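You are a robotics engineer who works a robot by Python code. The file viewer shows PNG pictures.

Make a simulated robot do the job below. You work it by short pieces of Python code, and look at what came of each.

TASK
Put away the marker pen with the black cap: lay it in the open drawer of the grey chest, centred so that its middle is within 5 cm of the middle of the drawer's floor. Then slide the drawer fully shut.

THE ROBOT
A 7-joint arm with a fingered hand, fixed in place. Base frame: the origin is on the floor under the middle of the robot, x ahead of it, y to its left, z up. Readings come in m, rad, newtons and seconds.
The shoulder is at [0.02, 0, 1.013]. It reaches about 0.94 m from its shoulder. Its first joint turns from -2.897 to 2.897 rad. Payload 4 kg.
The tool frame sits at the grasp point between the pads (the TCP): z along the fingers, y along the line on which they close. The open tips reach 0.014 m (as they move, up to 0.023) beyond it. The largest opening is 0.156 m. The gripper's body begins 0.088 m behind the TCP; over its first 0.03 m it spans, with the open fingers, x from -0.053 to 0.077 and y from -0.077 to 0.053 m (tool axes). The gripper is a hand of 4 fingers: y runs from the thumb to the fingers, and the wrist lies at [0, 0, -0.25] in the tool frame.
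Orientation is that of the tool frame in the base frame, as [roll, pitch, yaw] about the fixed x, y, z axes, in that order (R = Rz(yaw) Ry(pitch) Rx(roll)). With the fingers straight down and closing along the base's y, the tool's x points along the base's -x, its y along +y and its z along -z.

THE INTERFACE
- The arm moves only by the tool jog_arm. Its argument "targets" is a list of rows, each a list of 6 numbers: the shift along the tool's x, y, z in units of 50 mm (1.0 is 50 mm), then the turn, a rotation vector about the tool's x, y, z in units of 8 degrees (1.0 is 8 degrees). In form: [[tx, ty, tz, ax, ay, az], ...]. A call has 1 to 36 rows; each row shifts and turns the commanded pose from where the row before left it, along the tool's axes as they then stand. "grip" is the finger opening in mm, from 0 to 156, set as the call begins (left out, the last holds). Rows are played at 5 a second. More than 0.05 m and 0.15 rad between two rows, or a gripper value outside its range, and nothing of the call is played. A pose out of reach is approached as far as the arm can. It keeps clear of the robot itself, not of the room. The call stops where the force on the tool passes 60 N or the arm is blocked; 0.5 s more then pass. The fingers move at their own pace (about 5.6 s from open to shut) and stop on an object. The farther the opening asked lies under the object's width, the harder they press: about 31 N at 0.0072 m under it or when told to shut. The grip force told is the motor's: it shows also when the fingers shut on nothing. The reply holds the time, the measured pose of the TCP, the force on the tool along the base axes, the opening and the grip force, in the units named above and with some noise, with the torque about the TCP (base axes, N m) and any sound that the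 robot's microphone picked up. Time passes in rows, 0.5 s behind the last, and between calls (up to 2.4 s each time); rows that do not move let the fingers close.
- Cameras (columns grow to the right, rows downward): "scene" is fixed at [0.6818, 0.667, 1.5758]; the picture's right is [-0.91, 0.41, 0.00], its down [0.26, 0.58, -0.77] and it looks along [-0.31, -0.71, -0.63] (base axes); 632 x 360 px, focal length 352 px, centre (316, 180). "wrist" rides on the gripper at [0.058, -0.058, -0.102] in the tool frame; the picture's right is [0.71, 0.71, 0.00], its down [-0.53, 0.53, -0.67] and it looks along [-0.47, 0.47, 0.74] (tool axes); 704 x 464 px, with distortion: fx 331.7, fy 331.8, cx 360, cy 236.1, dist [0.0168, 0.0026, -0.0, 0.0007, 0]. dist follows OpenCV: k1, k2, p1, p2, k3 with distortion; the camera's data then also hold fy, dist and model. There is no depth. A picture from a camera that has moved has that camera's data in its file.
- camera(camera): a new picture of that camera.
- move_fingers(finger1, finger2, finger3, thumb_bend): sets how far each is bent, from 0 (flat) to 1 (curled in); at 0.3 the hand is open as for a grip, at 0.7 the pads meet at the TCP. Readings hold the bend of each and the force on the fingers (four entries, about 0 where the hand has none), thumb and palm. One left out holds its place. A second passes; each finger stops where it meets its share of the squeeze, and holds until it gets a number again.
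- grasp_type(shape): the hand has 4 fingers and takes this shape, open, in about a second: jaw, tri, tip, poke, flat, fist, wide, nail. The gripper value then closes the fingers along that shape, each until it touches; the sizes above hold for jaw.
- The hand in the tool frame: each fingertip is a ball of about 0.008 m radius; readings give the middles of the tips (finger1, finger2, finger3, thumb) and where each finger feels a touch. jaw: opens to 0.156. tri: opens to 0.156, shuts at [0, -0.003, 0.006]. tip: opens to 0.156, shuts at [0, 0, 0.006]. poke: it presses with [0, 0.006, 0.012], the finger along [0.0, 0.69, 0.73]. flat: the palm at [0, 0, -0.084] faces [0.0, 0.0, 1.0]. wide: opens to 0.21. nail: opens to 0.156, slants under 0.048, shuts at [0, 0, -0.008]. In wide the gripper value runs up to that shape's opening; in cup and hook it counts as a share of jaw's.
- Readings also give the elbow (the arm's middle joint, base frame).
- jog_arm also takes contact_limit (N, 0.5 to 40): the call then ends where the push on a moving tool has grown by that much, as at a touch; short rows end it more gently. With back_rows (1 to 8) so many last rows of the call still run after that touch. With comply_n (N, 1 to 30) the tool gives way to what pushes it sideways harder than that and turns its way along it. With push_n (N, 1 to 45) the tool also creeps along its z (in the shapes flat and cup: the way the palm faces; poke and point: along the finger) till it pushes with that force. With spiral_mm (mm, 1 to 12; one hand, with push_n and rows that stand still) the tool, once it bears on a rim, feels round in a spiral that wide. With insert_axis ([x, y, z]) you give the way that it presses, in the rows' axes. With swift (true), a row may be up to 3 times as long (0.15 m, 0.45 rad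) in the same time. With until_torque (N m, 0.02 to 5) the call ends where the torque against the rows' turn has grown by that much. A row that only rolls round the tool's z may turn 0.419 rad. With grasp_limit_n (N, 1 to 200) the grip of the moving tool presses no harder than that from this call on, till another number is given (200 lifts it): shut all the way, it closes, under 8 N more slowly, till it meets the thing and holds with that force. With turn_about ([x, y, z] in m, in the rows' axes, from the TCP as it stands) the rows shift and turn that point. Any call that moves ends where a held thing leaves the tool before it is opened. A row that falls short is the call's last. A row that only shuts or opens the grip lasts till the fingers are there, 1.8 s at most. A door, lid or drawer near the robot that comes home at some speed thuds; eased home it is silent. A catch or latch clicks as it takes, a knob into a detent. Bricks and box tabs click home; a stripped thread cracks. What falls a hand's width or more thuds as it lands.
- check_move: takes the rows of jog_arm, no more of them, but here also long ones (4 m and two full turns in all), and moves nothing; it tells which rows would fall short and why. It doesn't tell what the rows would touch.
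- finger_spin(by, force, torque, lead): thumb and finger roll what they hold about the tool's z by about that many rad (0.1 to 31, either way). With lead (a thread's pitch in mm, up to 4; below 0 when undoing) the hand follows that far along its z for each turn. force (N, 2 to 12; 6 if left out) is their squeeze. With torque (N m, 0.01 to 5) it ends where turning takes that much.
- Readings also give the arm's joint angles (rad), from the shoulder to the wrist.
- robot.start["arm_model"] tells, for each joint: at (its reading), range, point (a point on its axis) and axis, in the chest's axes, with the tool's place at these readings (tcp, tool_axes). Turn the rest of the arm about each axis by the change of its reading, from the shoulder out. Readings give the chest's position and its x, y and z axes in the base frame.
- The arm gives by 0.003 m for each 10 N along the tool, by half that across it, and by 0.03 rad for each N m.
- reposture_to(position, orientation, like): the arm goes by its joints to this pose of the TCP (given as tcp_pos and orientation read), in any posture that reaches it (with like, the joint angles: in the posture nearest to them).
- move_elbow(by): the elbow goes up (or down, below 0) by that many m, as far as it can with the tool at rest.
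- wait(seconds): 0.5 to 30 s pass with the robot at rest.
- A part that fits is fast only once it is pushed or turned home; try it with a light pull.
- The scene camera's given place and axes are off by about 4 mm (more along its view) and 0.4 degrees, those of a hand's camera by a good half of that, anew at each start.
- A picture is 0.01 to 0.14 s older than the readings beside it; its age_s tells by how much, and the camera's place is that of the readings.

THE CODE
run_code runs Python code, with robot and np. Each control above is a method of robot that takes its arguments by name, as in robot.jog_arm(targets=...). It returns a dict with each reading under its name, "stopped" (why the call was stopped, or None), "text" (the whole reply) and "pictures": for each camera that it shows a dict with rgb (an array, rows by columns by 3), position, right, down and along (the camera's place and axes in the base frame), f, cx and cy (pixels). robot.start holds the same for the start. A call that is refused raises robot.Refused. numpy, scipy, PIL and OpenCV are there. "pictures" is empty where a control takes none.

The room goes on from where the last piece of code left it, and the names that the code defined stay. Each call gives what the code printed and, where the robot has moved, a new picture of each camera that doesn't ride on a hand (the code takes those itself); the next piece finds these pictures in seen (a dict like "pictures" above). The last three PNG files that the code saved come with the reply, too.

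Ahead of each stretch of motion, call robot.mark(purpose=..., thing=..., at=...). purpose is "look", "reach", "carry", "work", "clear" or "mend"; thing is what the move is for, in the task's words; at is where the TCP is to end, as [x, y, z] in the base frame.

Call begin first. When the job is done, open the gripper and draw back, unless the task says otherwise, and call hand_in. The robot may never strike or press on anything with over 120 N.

Request:
begin()

```text
The code runs in /workdir/runs/start0.
t: 0.0
tcp_pos: [0.3917, 0.2857, 1.1122]
orientation: [3.142, 0.001, 3.141]
contact_force: [0.2, -0.2, -0.6]
torque: [0.0, 0.01, -0.01]
grip_width: 0.1559
grip_force: 0.0
shape: jaw
bend: [0.3, 0.3, 0.3, 0.3]
finger forces: [0.0, 0.0, 0.0, 0.0, 0.0, 0.0]
fingertips: [[0.0865, 0.0012, 0.006], [0.0005, 0.0851, 0.0062], [-0.0861, -0.0002, 0.0062], [0.0001, -0.086, 0.0059]]
joint angles: [0.311, 0.583, 1.496, 1.361, 2.553, -1.703, 2.651]
elbow: [0.2028, -0.0192, 1.2819]
chest position: [-0.001, -0.0005, 1.0133]
chest axes: [[1.0, 0.0, 0.0], [0.0, 1.0, 0.0], [0.0, 0.0, 1.0]]
at 0 s; pictures: scene
```

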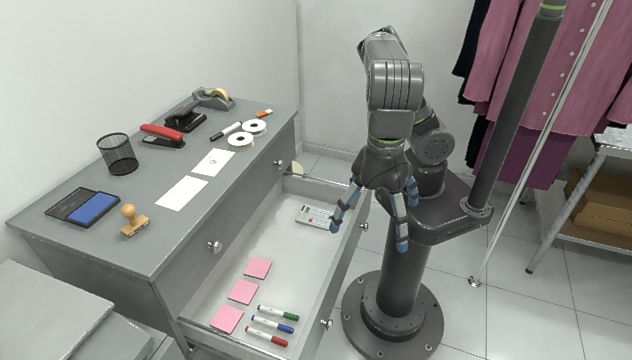

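```python
from PIL import Image
import cv2
print(robot.start.keys())
print(robot.start['arm_model'])
s=robot.camera(camera='scene'); w=robot.camera(camera='wrist')
S=s['pictures']['scene']; W=w['pictures']['wrist']
for P in (S,W):
    print({k:v for k,v in P.items() if k!='rgb'})
Image.fromarray(S['rgb']).resize((1896,1080),Image.BICUBIC).save('s.png')
Image.fromarray(W['rgb']).resize((1408,928),Image.BICUBIC).save('w.png')
Image.fromarray(S['rgb'][80:180,180:320]).resize((1400,1000),Image.BICUBIC).save('s2.png')
```

```text
dict_keys(['stopped', 'text', 't', 'tcp_pos', 'orientation', 'contact_force', 'torque', 'grip_width', 'grip_force', 'shape', 'bend', 'finger forces', 'fingertips', 'joint angles', 'elbow', 'chest position', 'chest axes', 'pictures', 'arm_model'])
{'at': [0.31067, 0.58311, 1.49487, 1.36118, 2.55429, -1.70362, 2.65203], 'range': [[-2.86234, 2.86234], [-1.46608, 2.05949], [-2.56563, 2.56563], [0.03491, 2.56563], [-2.86234, 2.86234], [-2.00713, 0.95993], [-3.00197, 3.00197]], 'point': [[0.02, 0.0, -0.1647], [0.02, 0.0, 0.0], [0.0712, -0.0164, 0.0816], [0.2043, -0.0201, 0.2703], [0.275, 0.0685, 0.3166], [0.3905, 0.2852, 0.3495], [0.3905, 0.2852, 0.2795]], 'axis': [[0.0, 0.0, -1.0], [0.3056, 0.9522, 0.0], [0.5243, -0.1683, 0.8348], [-0.7693, 0.3266, 0.549], [0.4662, 0.8747, 0.1329], [0.8825, -0.4704, 0.0002], [0.0004, 0.0003, -1.0]], 'slides': [False, False, False, False, False, False, False], 'tcp': [0.3906, 0.2852, 0.0991], 'tool_axes': [[-1.0, 0.0001, -0.0004], [0.0001, 1.0, 0.0003], [0.0004, 0.0003, -1.0]]}
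{'position': array([0.6818, 0.667 , 1.5758]), 'right': array([-0.9142,  0.4052,  0.    ]), 'down': array([ 0.2571,  0.5801, -0.7729]), 'along': array([-0.3132, -0.7066, -0.6345]), 'f': 352.2, 'cx': 316.0, 'cy': 180.0, 'age_s': 0.092}
{'position': array([0.3319, 0.2273, 1.2134]), 'right': array([-7.061e-01,  7.081e-01, -2.000e-04]), 'down': array([0.5261, 0.5248, 0.6692]), 'along': array([ 0.474 ,  0.4724, -0.743 ]), 'f': 331.7, 'cx': 360.0, 'cy': 236.1, 'fy': 331.8, 'dist': array([ 0.0168,  0.0026, -0.    ,  0.0007,  0.    ]), 'model': 'radial', 'age_s': 0.095}
at 0 s; pictures: s.png, w.png, s2.png
```

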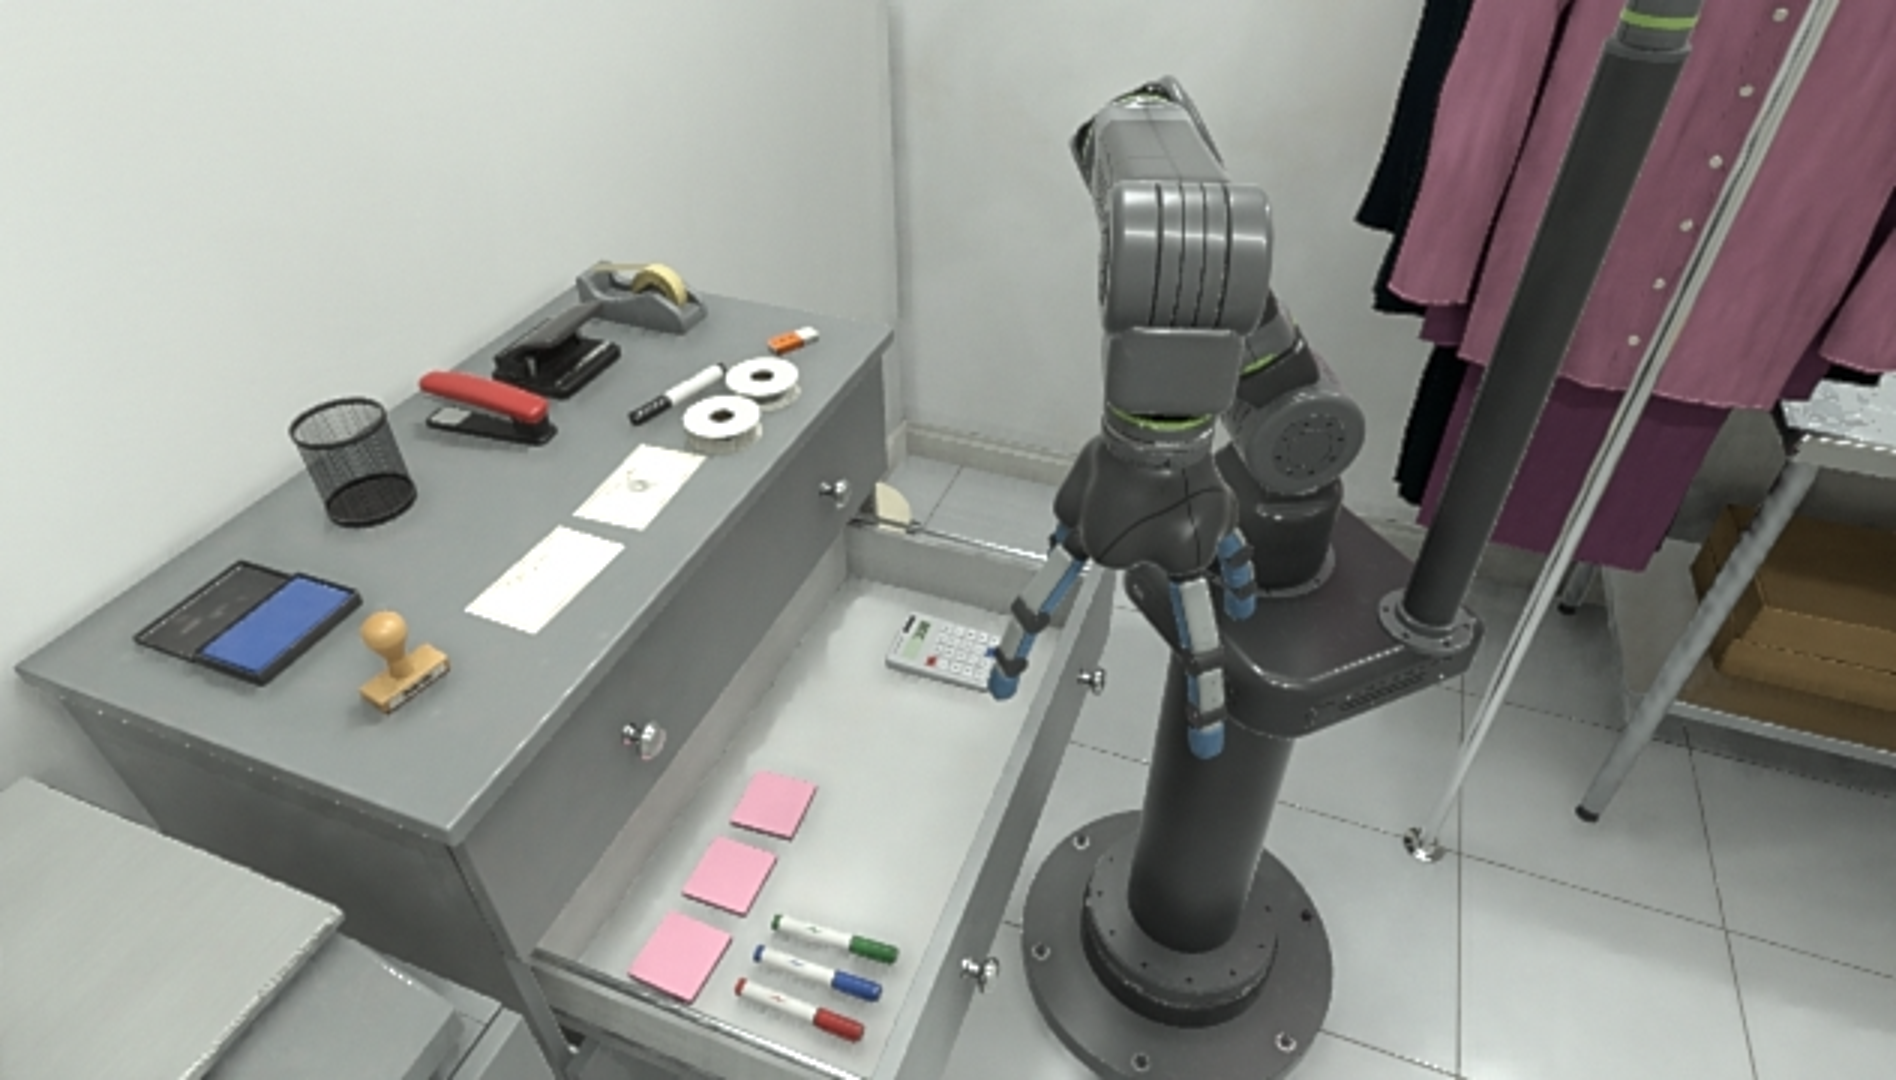

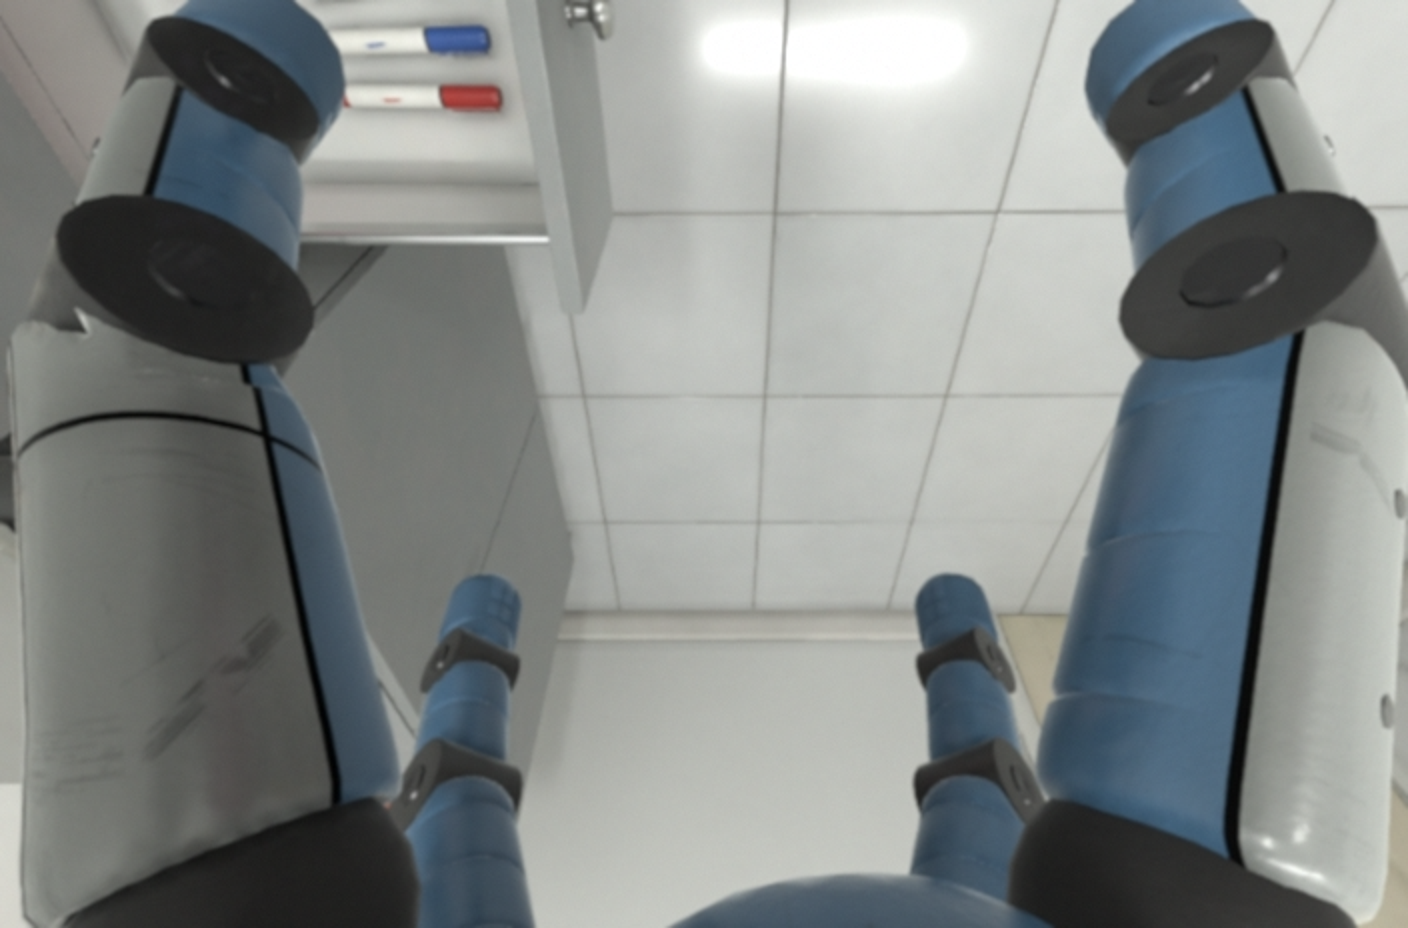

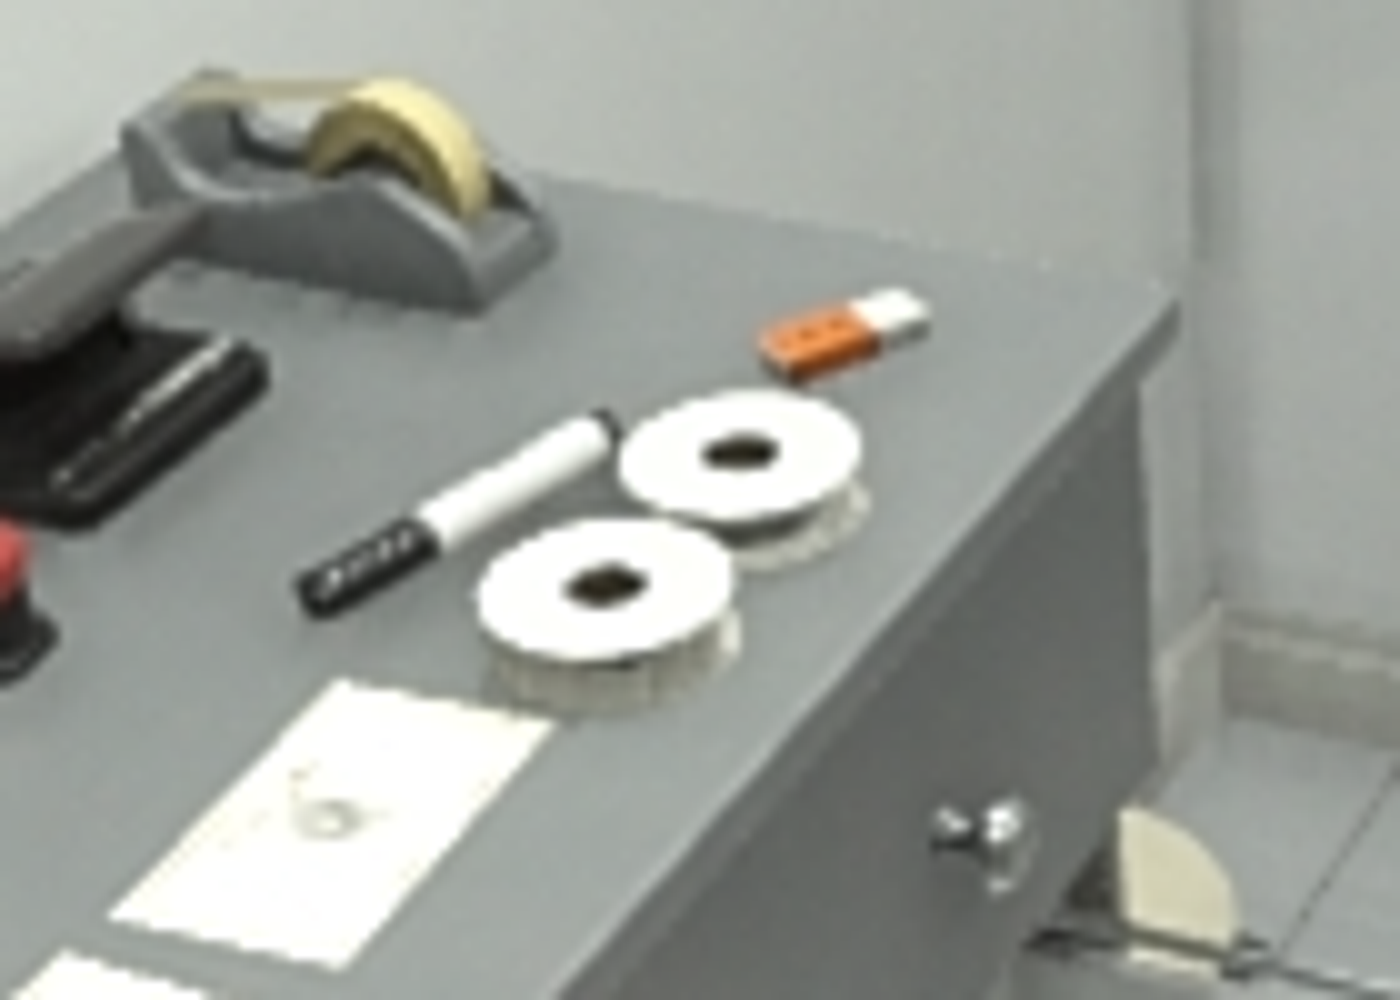

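```python
from scipy.spatial.transform import Rotation as Rot
np.set_printoptions(precision=4,suppress=True)
def ray(P,u,v):
    if 'dist' in P:
        K=np.array([[P['f'],0,P['cx']],[0,P['fy'],P['cy']],[0,0,1]])
        x,y=cv2.undistortPoints(np.array([[[u,v]]],float),K,np.array(P['dist']))[0,0]
    else:
        x,y=(u-P['cx'])/P['f'],(v-P['cy'])/P['f']
    d=np.array(P['along'])+x*np.array(P['right'])+y*np.array(P['down'])
    return np.array(P['position']),d/np.linalg.norm(d)
def onz(P,u,v,z):
    o,d=ray(P,u,v); return o+d*(z-o[2])/d[2]
def tri(*obs):
    A=np.zeros((3,3));b=np.zeros(3);rs=[]
    for P,u,v in obs:
        o,d=ray(P,u,v);M=np.eye(3)-np.outer(d,d);A+=M;b+=M@o;rs.append((o,M))
    p=np.linalg.solve(A,b)
    return p,[round(float(np.linalg.norm(M@(p-o))),4) for o,M in rs]
def proj(P,p):
    q=np.array(p)-P['position'];x=q@P['right']/(q@P['along']);y=q@P['down']/(q@P['along'])
    if 'dist' in P:
        k1,k2,p1,p2,k3=P['dist'];r2=x*x+y*y;c=1+k1*r2+k2*r2*r2
        x,y=x*c+2*p1*x*y+p2*(r2+2*x*x),y*c+p1*(r2+2*y*y)+2*p2*x*y
    return np.array([P['cx']+P['f']*x,P['cy']+P.get('fy',P['f'])*y])
def crop(P,x0,y0,x1,y1,k,name,grid=10):
    from PIL import ImageDraw
    im=Image.fromarray(np.asarray(P['rgb'])[y0:y1,x0:x1].astype(np.uint8)).resize(((x1-x0)*k,(y1-y0)*k),Image.BICUBIC)
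    d=ImageDraw.Draw(im)
    for x in range((x0//grid+1)*grid,x1,grid):
        d.line([((x-x0)*k,0),((x-x0)*k,8)],fill='red');d.text(((x-x0)*k+2,8),str(x),fill='red')
    for y in range((y0//grid+1)*grid,y1,grid):
        d.line([(0,(y-y0)*k),(8,(y-y0)*k)],fill='red');d.text((10,(y-y0)*k-4),str(y),fill='red')
    im.save(name)
def avg(cam,n=8):
    ps=[robot.camera(camera=cam)['pictures'][cam] for i in range(n)]
    P=dict(ps[0]);P['rgb']=np.mean([p['rgb'] for p in ps],0).astype(np.uint8)
    for k in ('position','right','down','along'): P[k]=np.mean([p[k] for p in ps],0)
    return P
S0=avg('scene');W0=avg('wrist')
print('red',tri((S0,862/3,1030/3),(W0,501/2,97/2)))
print('red j',tri((S0,817/3,1017/3),(W0,441/2,97/2)))
print('blue',tri((S0,880/3,992/3),(W0,490/2,39/2)))
print('blue j',tri((S0,835/3,980/3),(W0,426/2,40/2)))
print('knob',tri((S0,988/3,972/3),(W0,600/2,15/2)))
crop(S0,160,230,360,360,8,'a.png');crop(S0,250,130,400,260,8,'b.png');crop(W0,130,0,330,180,7,'c.png')
```

```text
red (array([0.5625, 0.1968, 0.5841]), [0.0003, 0.0003])
red j (array([0.5985, 0.1629, 0.5793]), [0.0029, 0.0029])
blue (array([0.5335, 0.1683, 0.5831]), [0.0004, 0.0004])
blue j (array([0.5704, 0.1341, 0.5785]), [0.003, 0.003])
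knob (array([0.4452, 0.2219, 0.646 ]), [0.0012, 0.0012])
at 0 s; pictures: a.png, b.png, c.png
```

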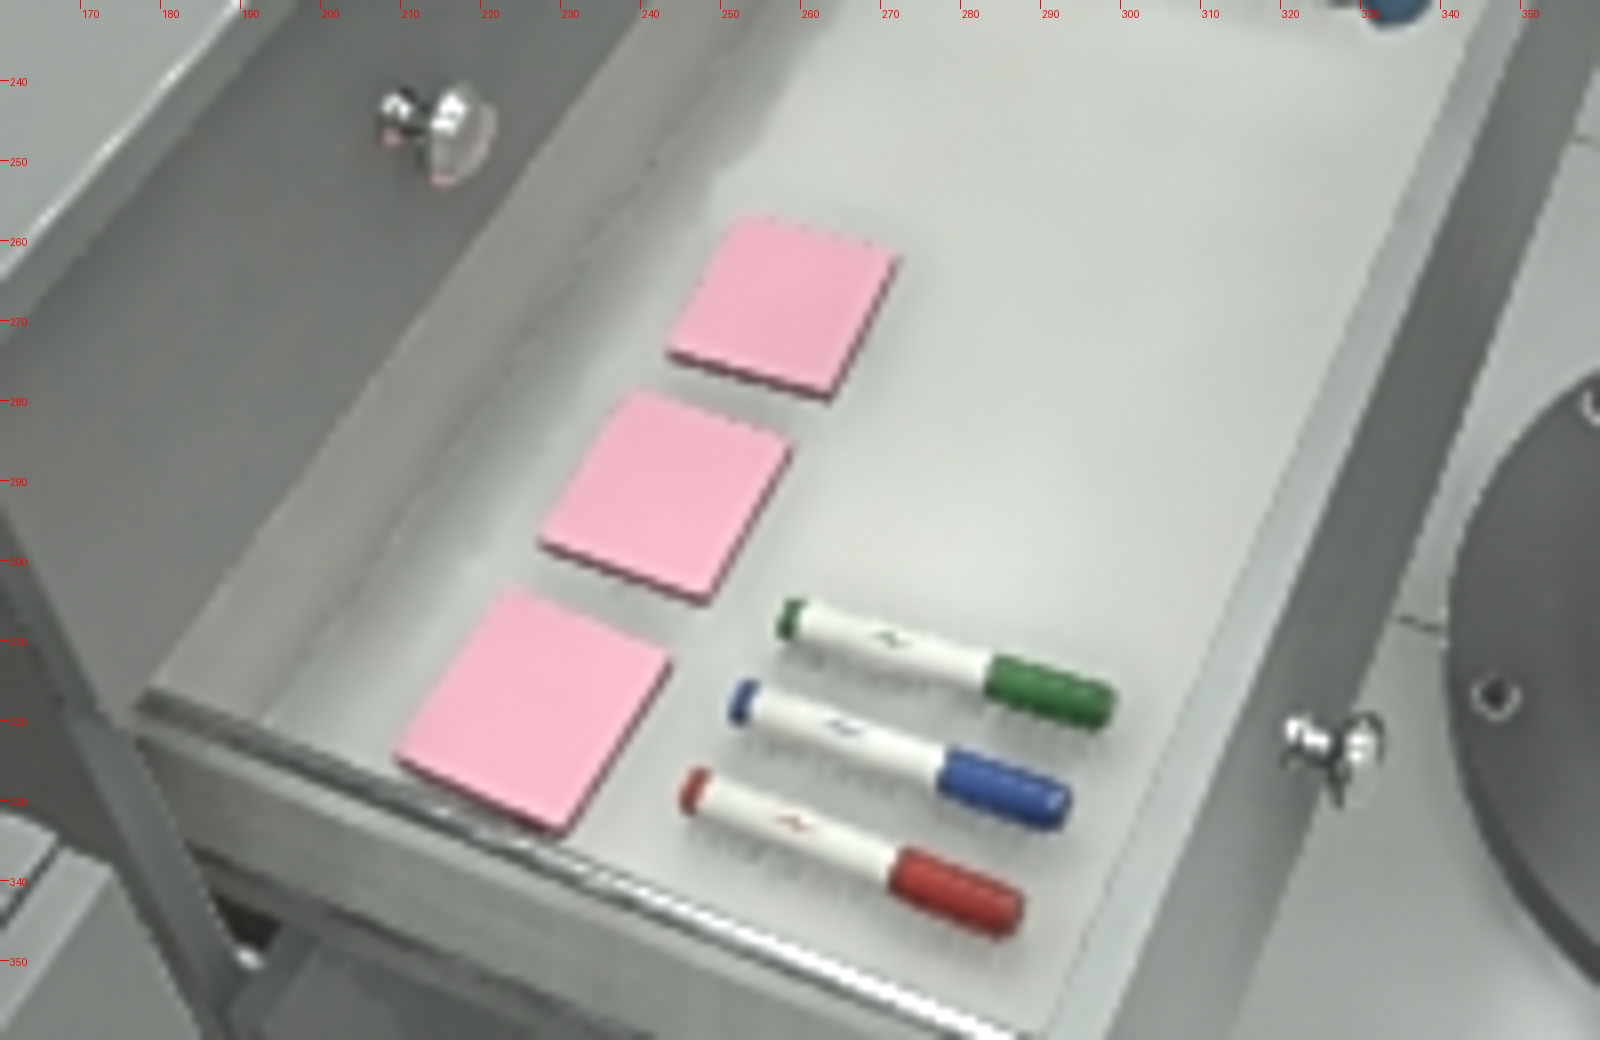

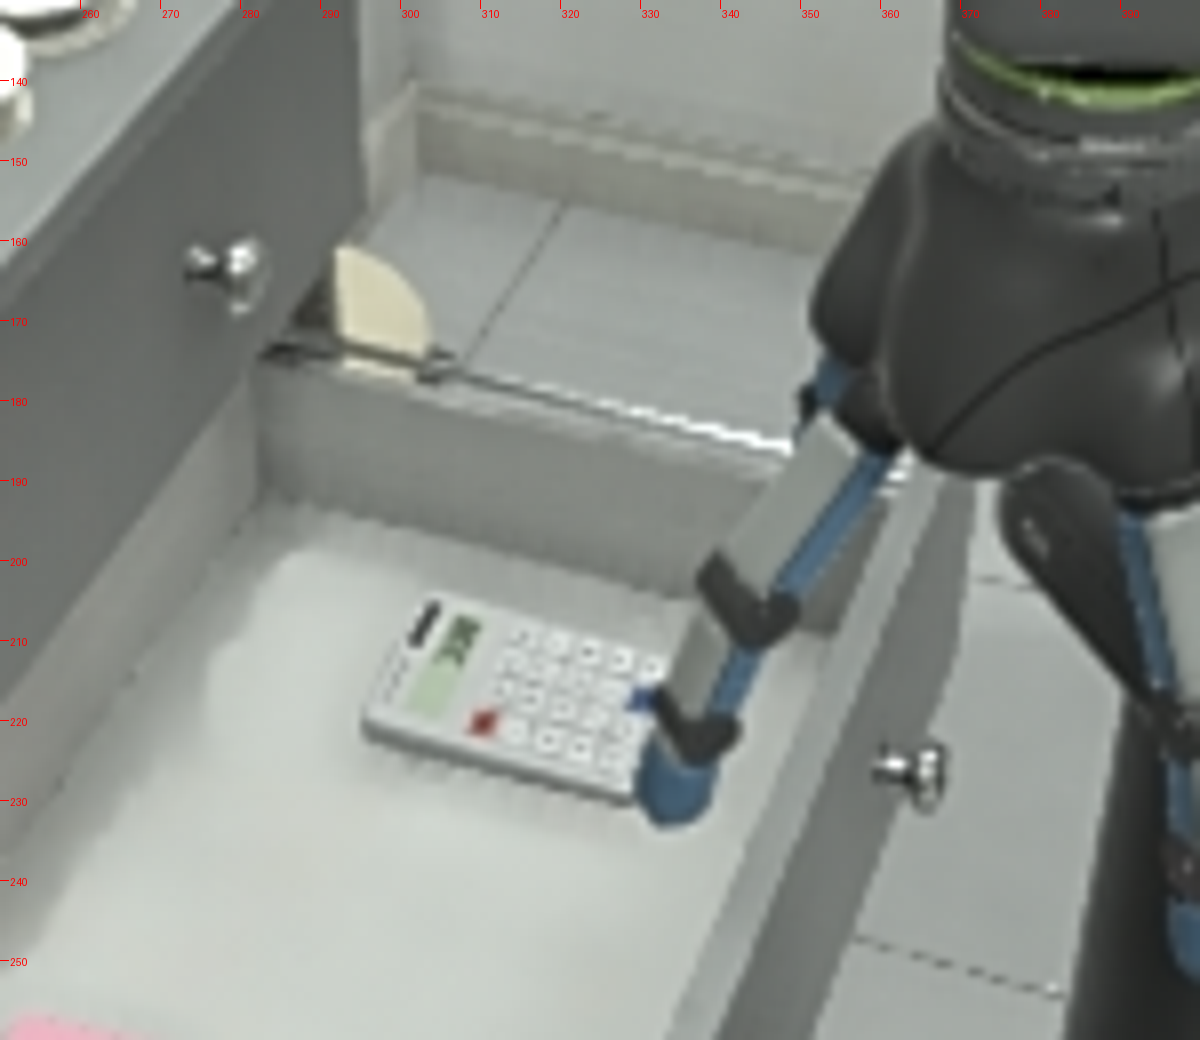

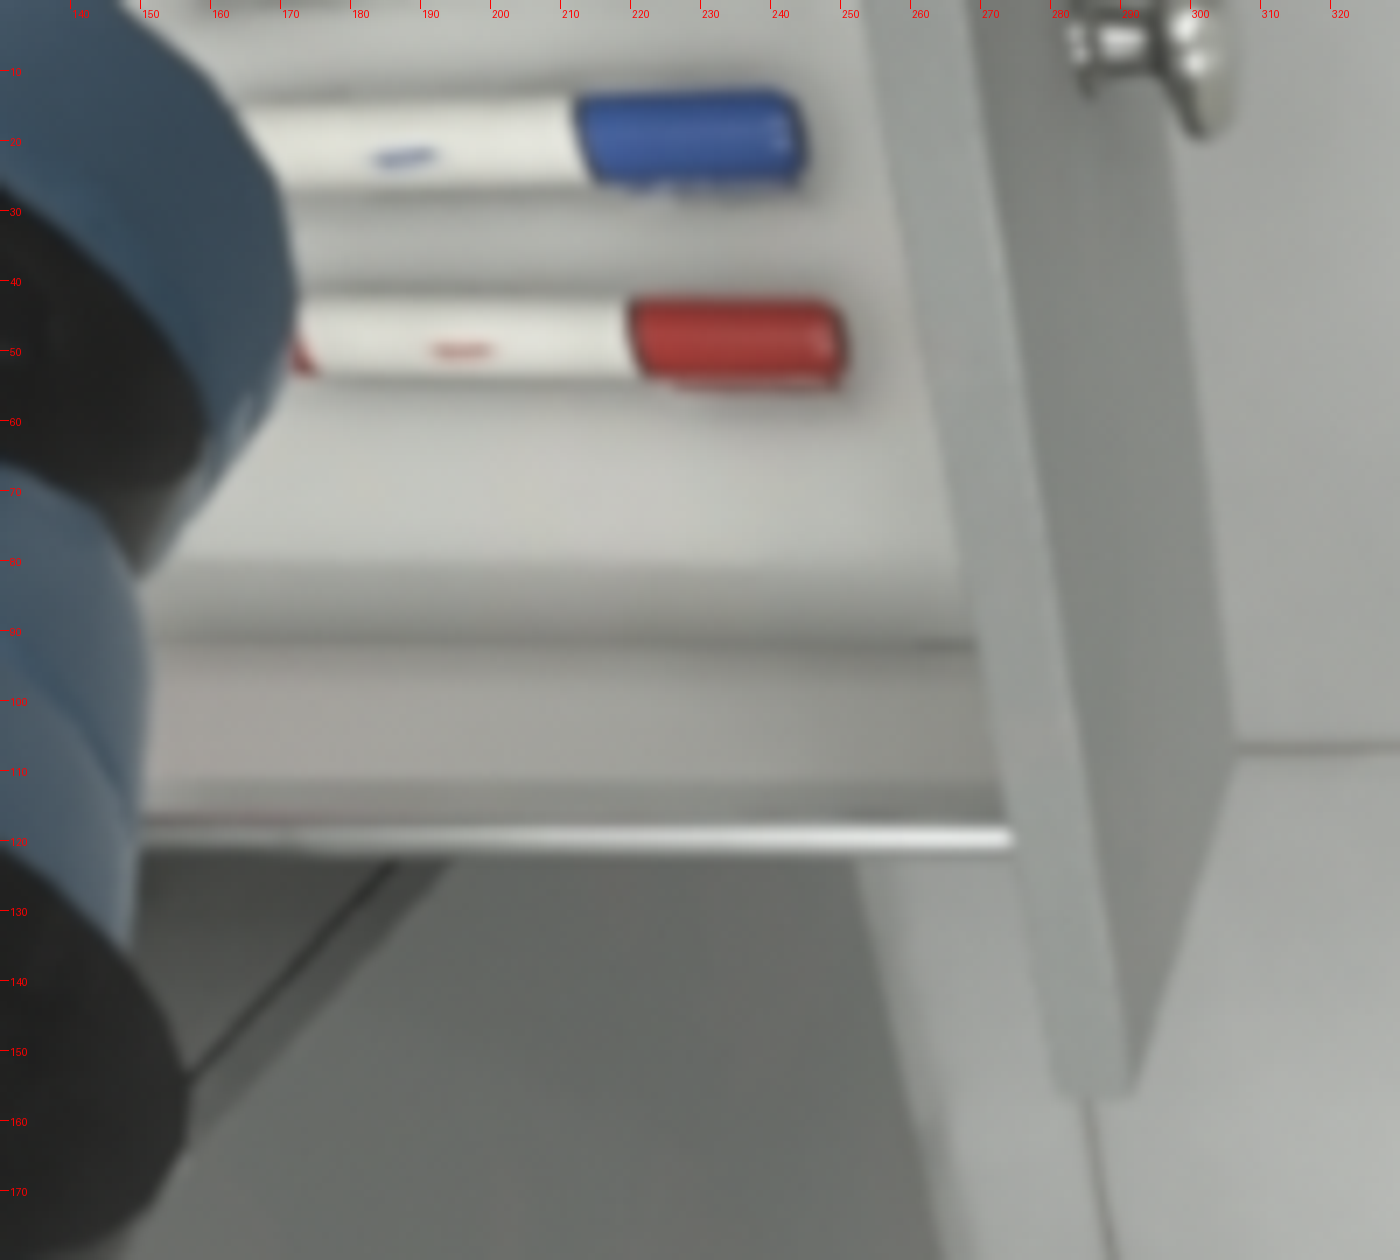

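```python
# directions
zf=0.573
for n,(u,v) in dict(backfar=(282.5,192),backnear=(192.5,320),farside=(354,209)).items(): print(n,onz(S0,u,v,zf))
print('near wall floor (wrist)',onz(W0,152,91.5,zf),onz(W0,269,92,zf))
for z in (0.85,0.9,0.92,0.95):
    print(z,[onz(S0,u/3,v/3,z)[:2] for u,v in [(452,833),(893,327),(18,667)]], 'pen',onz(S0,211,139.5,z+.009)[:2],onz(S0,241,122.5,z+.009)[:2])
for z in (0.70,0.72,0.74):
    print(z,'front top',[onz(S0,u,v,z)[:2] for u,v in [(290,360),(298,360),(344,230),(350.5,230),(368,189)]],[onz(W0,u,v,z)[:2] for u,v in [(253,0),(267.5,0),(281,156),(292,156)]])
S0=avg('scene',20)
crop(S0,268,145,328,200,20,'a.png',5)
```

```text
backfar [ 0.3518 -0.4337  0.573 ]
backnear [0.7985 0.0088 0.573 ]
farside [ 0.1207 -0.2165  0.573 ]
near wall floor (wrist) [0.7575 0.1067 0.573 ] [0.6045 0.2595 0.573 ]
0.85 [array([0.8419, 0.0377]), array([ 0.2005, -0.6137]), array([ 1.203 , -0.3243])] pen [ 0.5896 -0.5076] [ 0.4555 -0.5846]
0.9 [array([0.8309, 0.0811]), array([ 0.2336, -0.5254]), array([ 1.1671, -0.256 ])] pen [ 0.596  -0.4257] [ 0.4713 -0.4973]
0.92 [array([0.8265, 0.0984]), array([ 0.2469, -0.4901]), array([ 1.1527, -0.2287])] pen [ 0.5986 -0.3929] [ 0.4776 -0.4624]
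0.95 [array([0.8198, 0.1244]), array([ 0.2668, -0.4372]), array([ 1.1312, -0.1878])] pen [ 0.6024 -0.3437] [ 0.487 -0.41 ]
0.7 front top [array([0.5846, 0.2927]), array([0.5669, 0.3005]), array([ 0.2707, -0.0297]), array([ 0.2508, -0.0209]), array([ 0.0907, -0.1789])] [array([0.4711, 0.1751]), array([0.4581, 0.1879]), array([0.6244, 0.3281]), array([0.6111, 0.3413])]
0.72 front top [array([0.5868, 0.3012]), array([0.5695, 0.3089]), array([ 0.28  , -0.0138]), array([ 0.2606, -0.0052]), array([ 0.1042, -0.1596])] [array([0.4657, 0.1771]), array([0.4532, 0.1895]), array([0.613 , 0.3241]), array([0.6002, 0.3369])]
0.74 front top [array([0.589 , 0.3098]), array([0.5721, 0.3172]), array([0.2894, 0.0021]), array([0.2705, 0.0105]), array([ 0.1177, -0.1403])] [array([0.4603, 0.1792]), array([0.4483, 0.191 ]), array([0.6016, 0.3202]), array([0.5893, 0.3325])]
at 0 s; pictures: a.png
```

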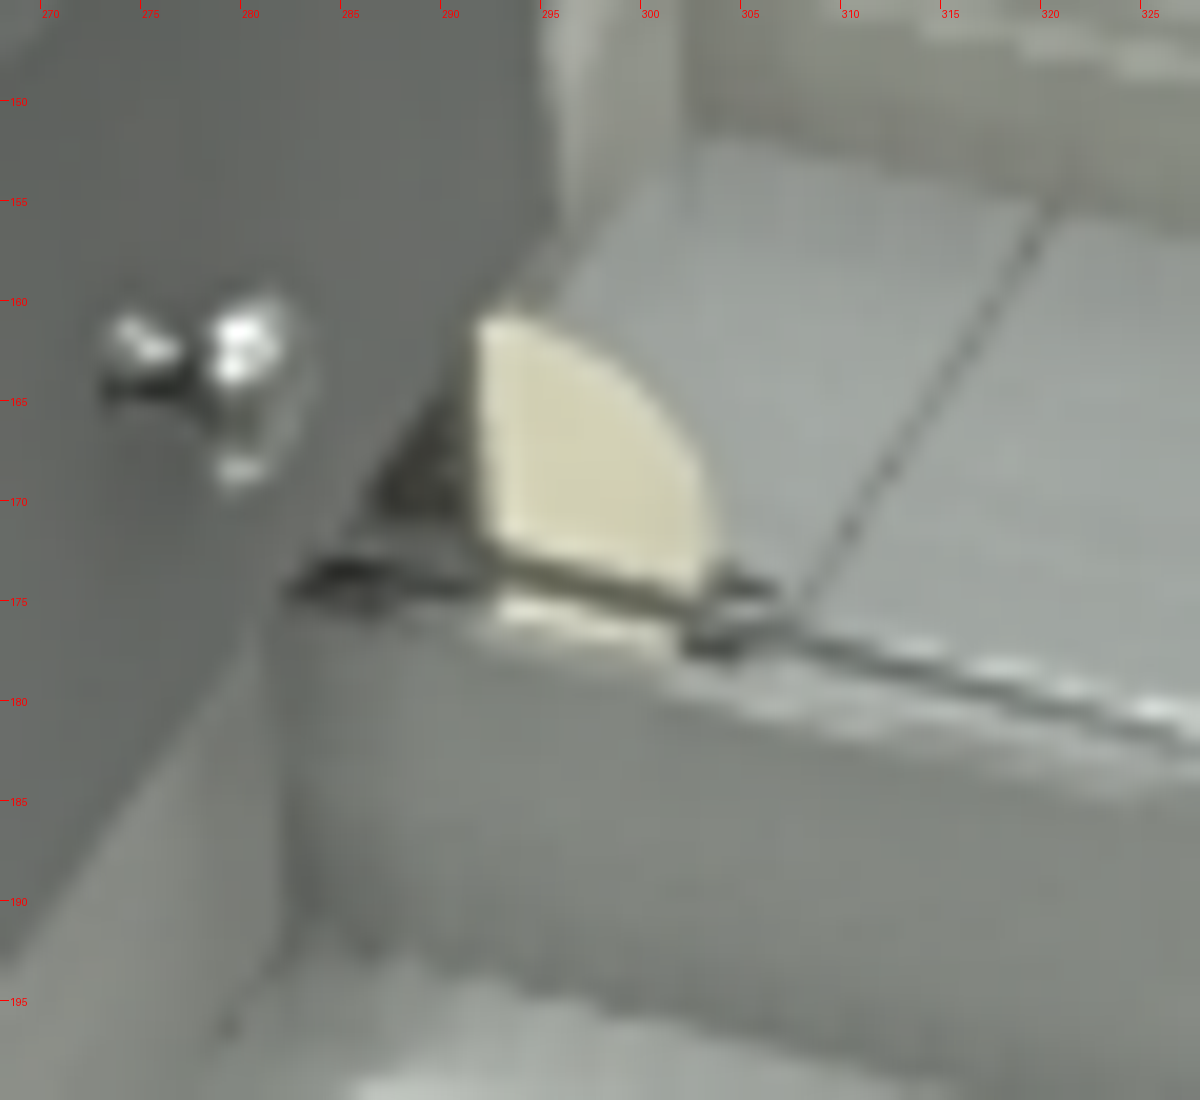

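```python
a=np.array([1,1,0])/2**.5; n=np.array([1,-1,0])/2**.5; ez=np.array([0,0,1.])
def AN(p): return np.array([p@a,p@n,p[2]])
def B(A,N,z): return A*a+N*n+z*ez
def Rdown(xdeg):
    t=np.radians(xdeg);x=np.array([np.cos(t),np.sin(t),0]);z=-ez
    return np.column_stack([x,np.cross(z,x),z])
def pose(r): return np.array(r['tcp_pos']),Rot.from_euler('xyz',r['orientation']).as_matrix()
def rows_from(p0,R0,poses):
    rows=[]
    for p,R in poses:
        rows.append(list(R0.T@(p-p0)/0.05)+list(Rot.from_matrix(R0.T@R).as_rotvec()/np.radians(8)))
        p0,R0=p,R
    return [[float(x) for x in r] for r in rows]
def topview(P,z,c,half,name,px=1000):
    g=np.linspace(-half,half,px);X,Y=np.meshgrid(c[0]+g,c[1]-g)
    q=np.stack([X,Y,np.full_like(X,z)],-1)
    uv=proj(P,q)
    im=cv2.remap(np.asarray(P['rgb']),(uv[0]-.5).astype(np.float32),(uv[1]-.5).astype(np.float32),cv2.INTER_CUBIC).copy()
    st=0.05 if half>0.12 else 0.02
    for x in np.arange(np.ceil((c[0]-half)/st)*st,c[0]+half,st):
        u=int((x-c[0]+half)/2/half*px);cv2.line(im,(u,0),(u,px),(255,255,0),1);cv2.putText(im,'%.2f'%x,(u+2,14),0,0.45,(255,0,0),1)
    for y in np.arange(np.ceil((c[1]-half)/st)*st,c[1]+half,st):
        v=int((c[1]+half-y)/2/half*px);cv2.line(im,(0,v),(px,v),(255,255,0),1);cv2.putText(im,'%.2f'%y,(2,v-2),0,0.45,(255,0,0),1)
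    Image.fromarray(im).save(name)
topview(S0,0.959,(0.55,-0.37),0.25,'a.png')
p0,R0=pose(robot.start)
seq=[(np.array([0.545,-0.377,1.07]),Rdown(210)),(np.array([0.545,-0.377,0.96]),Rdown(210)),(np.array([0.545,-0.377,1.05]),Rdown(210)),(B(0.274,0.34,1.03),Rdown(135)),(B(0.274,0.34,0.7),Rdown(135)),(B(0.274,0.38,0.585),Rdown(135))]
print(robot.check_move(targets=rows_from(p0,R0,seq)))
```

```text
{'stopped': None, 'text': 'would fall short: row 1, 2, 3 (row 1: joint 6 at its end (1 is at the shoulder); short by 0.032 m and 0.017 rad; another posture of the arm reaches the last pose)\nfingertips at the last pose, as now bent (base frame): [[0.4, -0.014, 0.579], [0.522, -0.014, 0.579], [0.522, -0.136, 0.579], [0.4, -0.136, 0.579]]', 'would fall short': 'row 1, 2, 3 (row 1: joint 6 at its end (1 is at the shoulder); short by 0.032 m and 0.017 rad; another posture of the arm reaches the last pose)', 'fingertips at the last pose, as now bent (base frame)': [[0.4, -0.014, 0.579], [0.522, -0.014, 0.579], [0.522, -0.136, 0.579], [0.4, -0.136, 0.579]], 'pictures': {}}
at 0 s; pictures: scene, a.png
```

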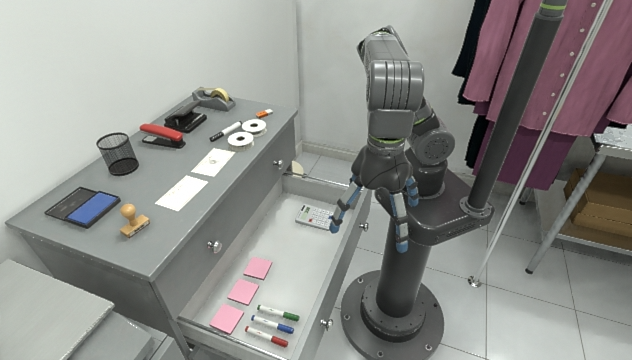

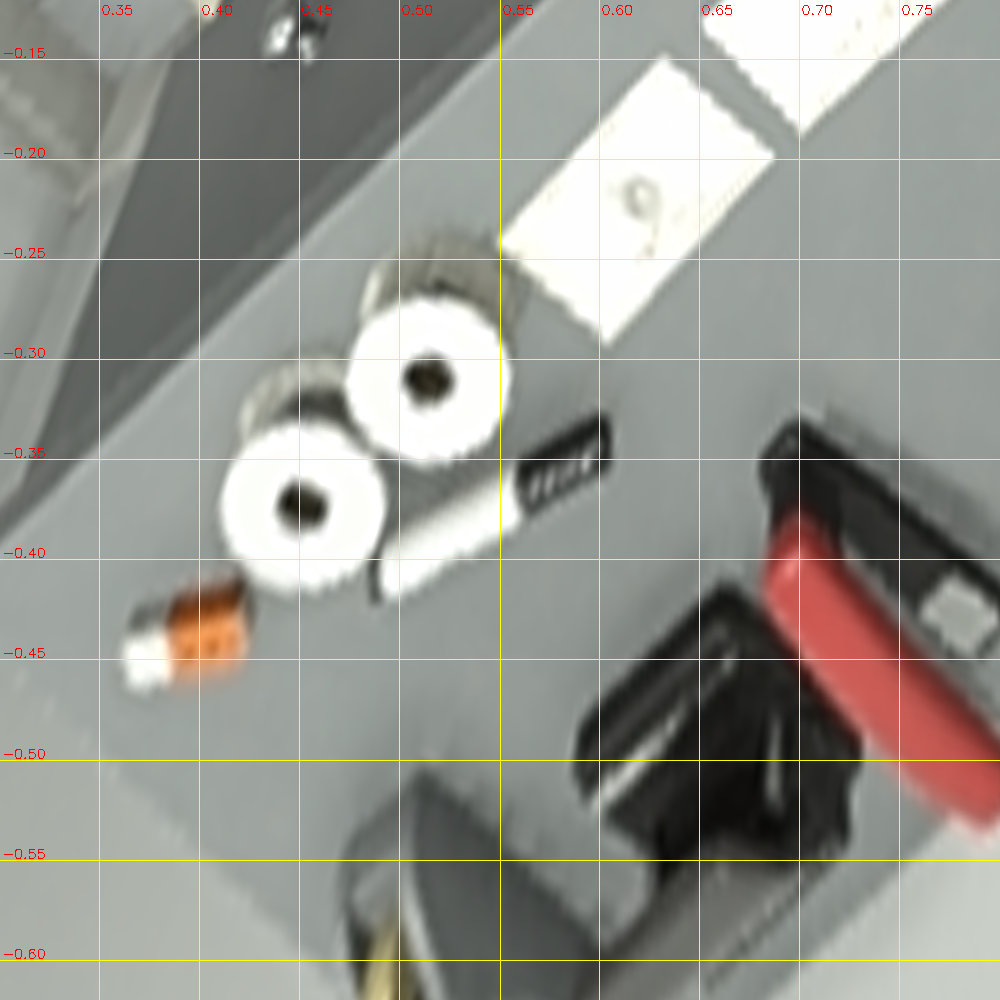

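```python
from scipy.optimize import least_squares
AM=robot.start['arm_model'];q0=np.array(AM['at']);rng=np.array(AM['range']);CH=np.array([0,0,1.013])
def fk(q,pts=False):
    R=np.eye(3);t=np.zeros(3);P=[]
    for i in range(7):
        ax=np.array(AM['axis'][i]);ax=ax/np.linalg.norm(ax);pt=np.array(AM['point'][i])
        P.append(R@pt+t+CH)
        Ri=Rot.from_rotvec(ax*(q[i]-q0[i])).as_matrix()
        t=R@(pt-Ri@pt)+t;R=R@Ri
    p=R@np.array(AM['tcp'])+t+CH;Rt=R@np.array(AM['tool_axes']).T
    return (p,Rt,np.array(P)) if pts else (p,Rt)
def ik(p,R,qi,w=1e-3):
    def f(q):
        pp,RR=fk(q);return np.r_[pp-p,0.3*Rot.from_matrix(RR.T@R).as_rotvec(),w*(q-qi)]
    s=least_squares(f,np.clip(qi,rng[:,0]+1e-4,rng[:,1]-1e-4),bounds=(rng[:,0],rng[:,1]))
    return s.x,np.linalg.norm(s.fun[:6])
rs=np.random.RandomState(0)
for z in (0.955,1.0,1.05):
    print(z,ik(np.array([0.545,-0.377,z]),Rdown(210),q0))
    for k in range(6):
        q,e=ik(np.array([0.545,-0.377,z]),Rdown(210),rs.uniform(rng[:,0],rng[:,1]))
        print('   ',q,round(e,4),fk(q,True)[2][3])
for z in (0.955,0.98,1.0,1.03):
    print(z,robot.check_move(targets=rows_from(p0,R0,[(np.array([0.545,-0.377,z]),Rdown(210))]))['text'])
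```

```text
0.955 (array([ 0.9768,  1.1196,  1.1843,  0.6948,  2.1455, -1.6888,  0.7104]), np.float64(2.1119059028213794e-05))
    [ 0.6231  0.5773  0.0005  1.3668 -0.0004  0.9599 -2.7168] 0.0818 [ 0.1897 -0.1219  1.2656]
    [ 0.0741  0.6793 -0.8562  1.4852  0.6911  0.9599  3.002 ] 0.1083 [ 0.2408 -0.0446  1.251 ]
    [-1.8757 -0.58   -2.5656  1.462   0.0727  0.9599  3.002 ] 0.1794 [ 0.1008 -0.1891  1.2682]
    [ 0.4839  0.9366 -0.3798  0.694  -2.8382 -1.5479  0.324 ] 0.0 [ 0.2639 -0.1437  1.1781]
    [ 0.6224  0.5773 -0.0005  1.3668  0.0003  0.9599 -2.7173] 0.0818 [ 0.1897 -0.1218  1.2656]
    [ 0.623   0.5773  0.0003  1.3668 -0.0002  0.9599 -2.7169] 0.0818 [ 0.1897 -0.1218  1.2656]
1.0 (array([ 0.8646,  1.1077,  1.1573,  0.4699,  2.1388, -1.8084,  0.6235]), np.float64(4.9425488791787605e-05))
    [ 2.8623 -1.0314  1.5708  1.3809 -2.0841 -1.4653 -0.0808] 0.0953 [0.2989 0.0412 1.1802]
    [ 0.4227  1.0484 -0.8616  0.4712 -2.4078 -1.7601  0.2663] 0.0001 [ 0.2768 -0.1465  1.1545]
    [ 0.5021  0.9963 -0.4804  0.4687 -2.7384 -1.7199  0.3326] 0.0 [ 0.2671 -0.1552  1.1623]
    [-1.8992 -1.4661 -0.8827  1.5388 -2.8623 -2.0071 -3.002 ] 0.6961 [ 0.1509 -0.2949  1.0705]
    [ 0.8623  1.3151  2.0041  0.4696  1.2958 -1.9925  0.6519] 0.0 [ 0.2481 -0.2142  1.1105]
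    [-1.871  -0.3967 -2.5656  1.5716 -2.8623 -0.9776  0.1601] 0.1741 [ 0.0851 -0.1418  1.3013]
1.05 (array([ 0.7367,  1.0979,  1.1311,  0.2176,  2.0952, -1.9208,  0.5211]), np.float64(0.010557032938552082))
    [ 0.623   0.4283  0.0003  1.4055 -0.0002  0.9599 -2.7169] 0.1197 [ 0.1574 -0.0986  1.2938]
    [ 1.0479  1.8943  2.5656  1.6957 -2.8623 -2.0071 -3.002 ] 0.6566 [ 0.1968 -0.2659  0.9392]
    [ 2.8623 -0.525   2.0181  1.5656  0.493   0.9599 -2.9948] 0.1404 [0.1996 0.0165 1.2867]
    [ 0.6854  1.0495  0.5234  0.217   2.6644 -1.8801  0.4755] 0.0106 [ 0.2629 -0.1744  1.1472]
    [ 0.7423  1.1099  1.2465  0.2179  1.9842 -1.9312  0.5269] 0.0106 [ 0.2627 -0.1746  1.1472]
    [ 0.7386  1.1015  1.1668  0.2177  2.0609 -1.924   0.523 ] 0.0106 [ 0.2627 -0.1746  1.1472]
0.955 every row is in reach
fingertips at the last pose, as now bent (base frame): [[0.47, -0.42, 0.949], [0.501, -0.303, 0.949], [0.619, -0.334, 0.949], [0.587, -0.452, 0.949]]
0.98 every row is in reach
fingertips at the last pose, as now bent (base frame): [[0.47, -0.42, 0.974], [0.501, -0.303, 0.974], [0.619, -0.334, 0.974], [0.587, -0.452, 0.974]]
1.0 every row is in reach
fingertips at the last pose, as now bent (base frame): [[0.47, -0.42, 0.994], [0.501, -0.303, 0.994], [0.619, -0.334, 0.994], [0.587, -0.452, 0.994]]
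1.03 would fall short: row 1 (row 1: the arm is stretched; short by 0.006 m and 0.0 rad; no clear posture reaches the last pose from here; it does with the tool turned by [-0.227, -0.14, 0.0] rad about the base axes)
fingertips at the last pose, as now bent (base frame): [[0.47, -0.42, 1.024], [0.501, -0.303, 1.024], [0.619, -0.334, 1.024], [0.587, -0.452, 1.024]]
at 0 s; pictures: scene
```

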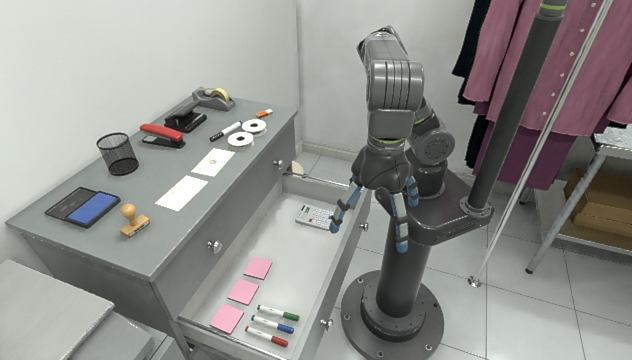

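```python
from scipy.spatial.transform import Slerp
from scipy.interpolate import BSpline
cmd=[p0.copy(),R0.copy()]
def ease(k):
    t=np.arange(1,k+1)/k; return 0.5*t+0.5*(3*t*t-2*t**3)
def line(p1,R1,k,frm=None,s=None):
    pa,Ra=frm if frm is not None else cmd
    sl=Slerp([0,1],Rot.from_matrix([Ra,R1]))
    return [(pa+(np.array(p1)-pa)*u,sl(min(u,1)).as_matrix()) for u in (ease(k) if s is None else s)]
def play(poses,**kw):
    global last
    r=robot.jog_arm(targets=rows_from(cmd[0],cmd[1],poses),**kw);last=r
    if r['stopped']: cmd[0],cmd[1]=pose(r)
    else: cmd[0],cmd[1]=poses[-1][0].copy(),poses[-1][1].copy()
    print(r['text']);print('cmd',cmd[0],'AN',AN(np.array(r['tcp_pos'])));return r
def chk(poses): 
    t=robot.check_move(targets=rows_from(cmd[0],cmd[1],poses))['text'];print(t);return t.startswith('every')
print('side panel edge',proj(S0,B(-0.1,0.53,0.72)),proj(S0,B(-0.1,0.53,0.66)))
pa=np.array([0.515,-0.357,1.04])
path=line(pa,Rdown(210),24)
if chk(path):
    robot.mark(purpose='reach',thing='marker pen with the black cap',at=[0.545,-0.377,0.955])
    r=robot.grasp_type(shape='nail');print(r['text'])
    r=play(path,grip=34)
    W1=avg('wrist');S1=avg('scene')
    crop(W1,0,0,704,464,2,'w.png',50)
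```

```text
side panel edge [290.3423 160.2855] [290.9999 171.7859]
every row is in reach
fingertips at the last pose, as now bent (base frame): [[0.44, -0.4, 1.034], [0.471, -0.283, 1.034], [0.589, -0.314, 1.034], [0.558, -0.432, 1.034]]
t: 0.9
tcp_pos: [0.3917, 0.2857, 1.1122]
orientation: [3.142, 0.001, 3.141]
contact_force: [-0.3, 0.3, 0.0]
torque: [0.0, -0.02, -0.03]
grip_width: 0.156
grip_force: 0.1
shape: nail
bend: [0.09, 0.3, 0.09, 0.22]
finger forces: [0.0, 0.0, 0.1, 0.0, 0.0, 0.0]
fingertips: [[0.1105, -0.0002, -0.0078], [0.0005, 0.0851, 0.0062], [-0.1108, 0.0002, -0.0074], [0.0001, -0.086, 0.0059]]
joint angles: [0.311, 0.583, 1.494, 1.361, 2.553, -1.703, 2.651]
elbow: [0.2028, -0.0192, 1.2819]
chest position: [-0.001, -0.0005, 1.0133]
chest axes: [[1.0, 0.0, 0.0], [0.0, 1.0, 0.0], [0.0, 0.0, 1.0]]
t: 6.3
tcp_pos: [0.5129, -0.358, 1.0395]
orientation: [-3.141, 0.007, -2.614]
contact_force: [-0.5, -0.2, 0.5]
torque: [0.02, 0.0, 0.03]
grip_width: 0.0337
grip_force: 0.0
shape: nail
bend: [0.07, 0.67, 0.07, 0.55]
finger forces: [0.1, 0.1, 0.0, 0.1, 0.0, 0.0]
fingertips: [[0.1105, -0.0002, -0.0078], [-0.0009, 0.0255, -0.0085], [-0.1108, 0.0002, -0.0074], [-0.0001, -0.0248, -0.0067]]
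joint angles: [1.066, 1.068, 1.478, 0.754, 1.993, -1.868, 0.771]
elbow: [0.19, -0.2338, 1.1644]
joints allow a turn about the tool's z of: [2.269, -3.665]
chest position: [-0.001, -0.0005, 1.0133]
chest axes: [[1.0, 0.0, 0.0], [0.0, 1.0, 0.0], [0.0, 0.0, 1.0]]
cmd [ 0.515 -0.357  1.04 ] AN [0.1095 0.6158 1.0395]
at 6 s; pictures: scene, w.png
```

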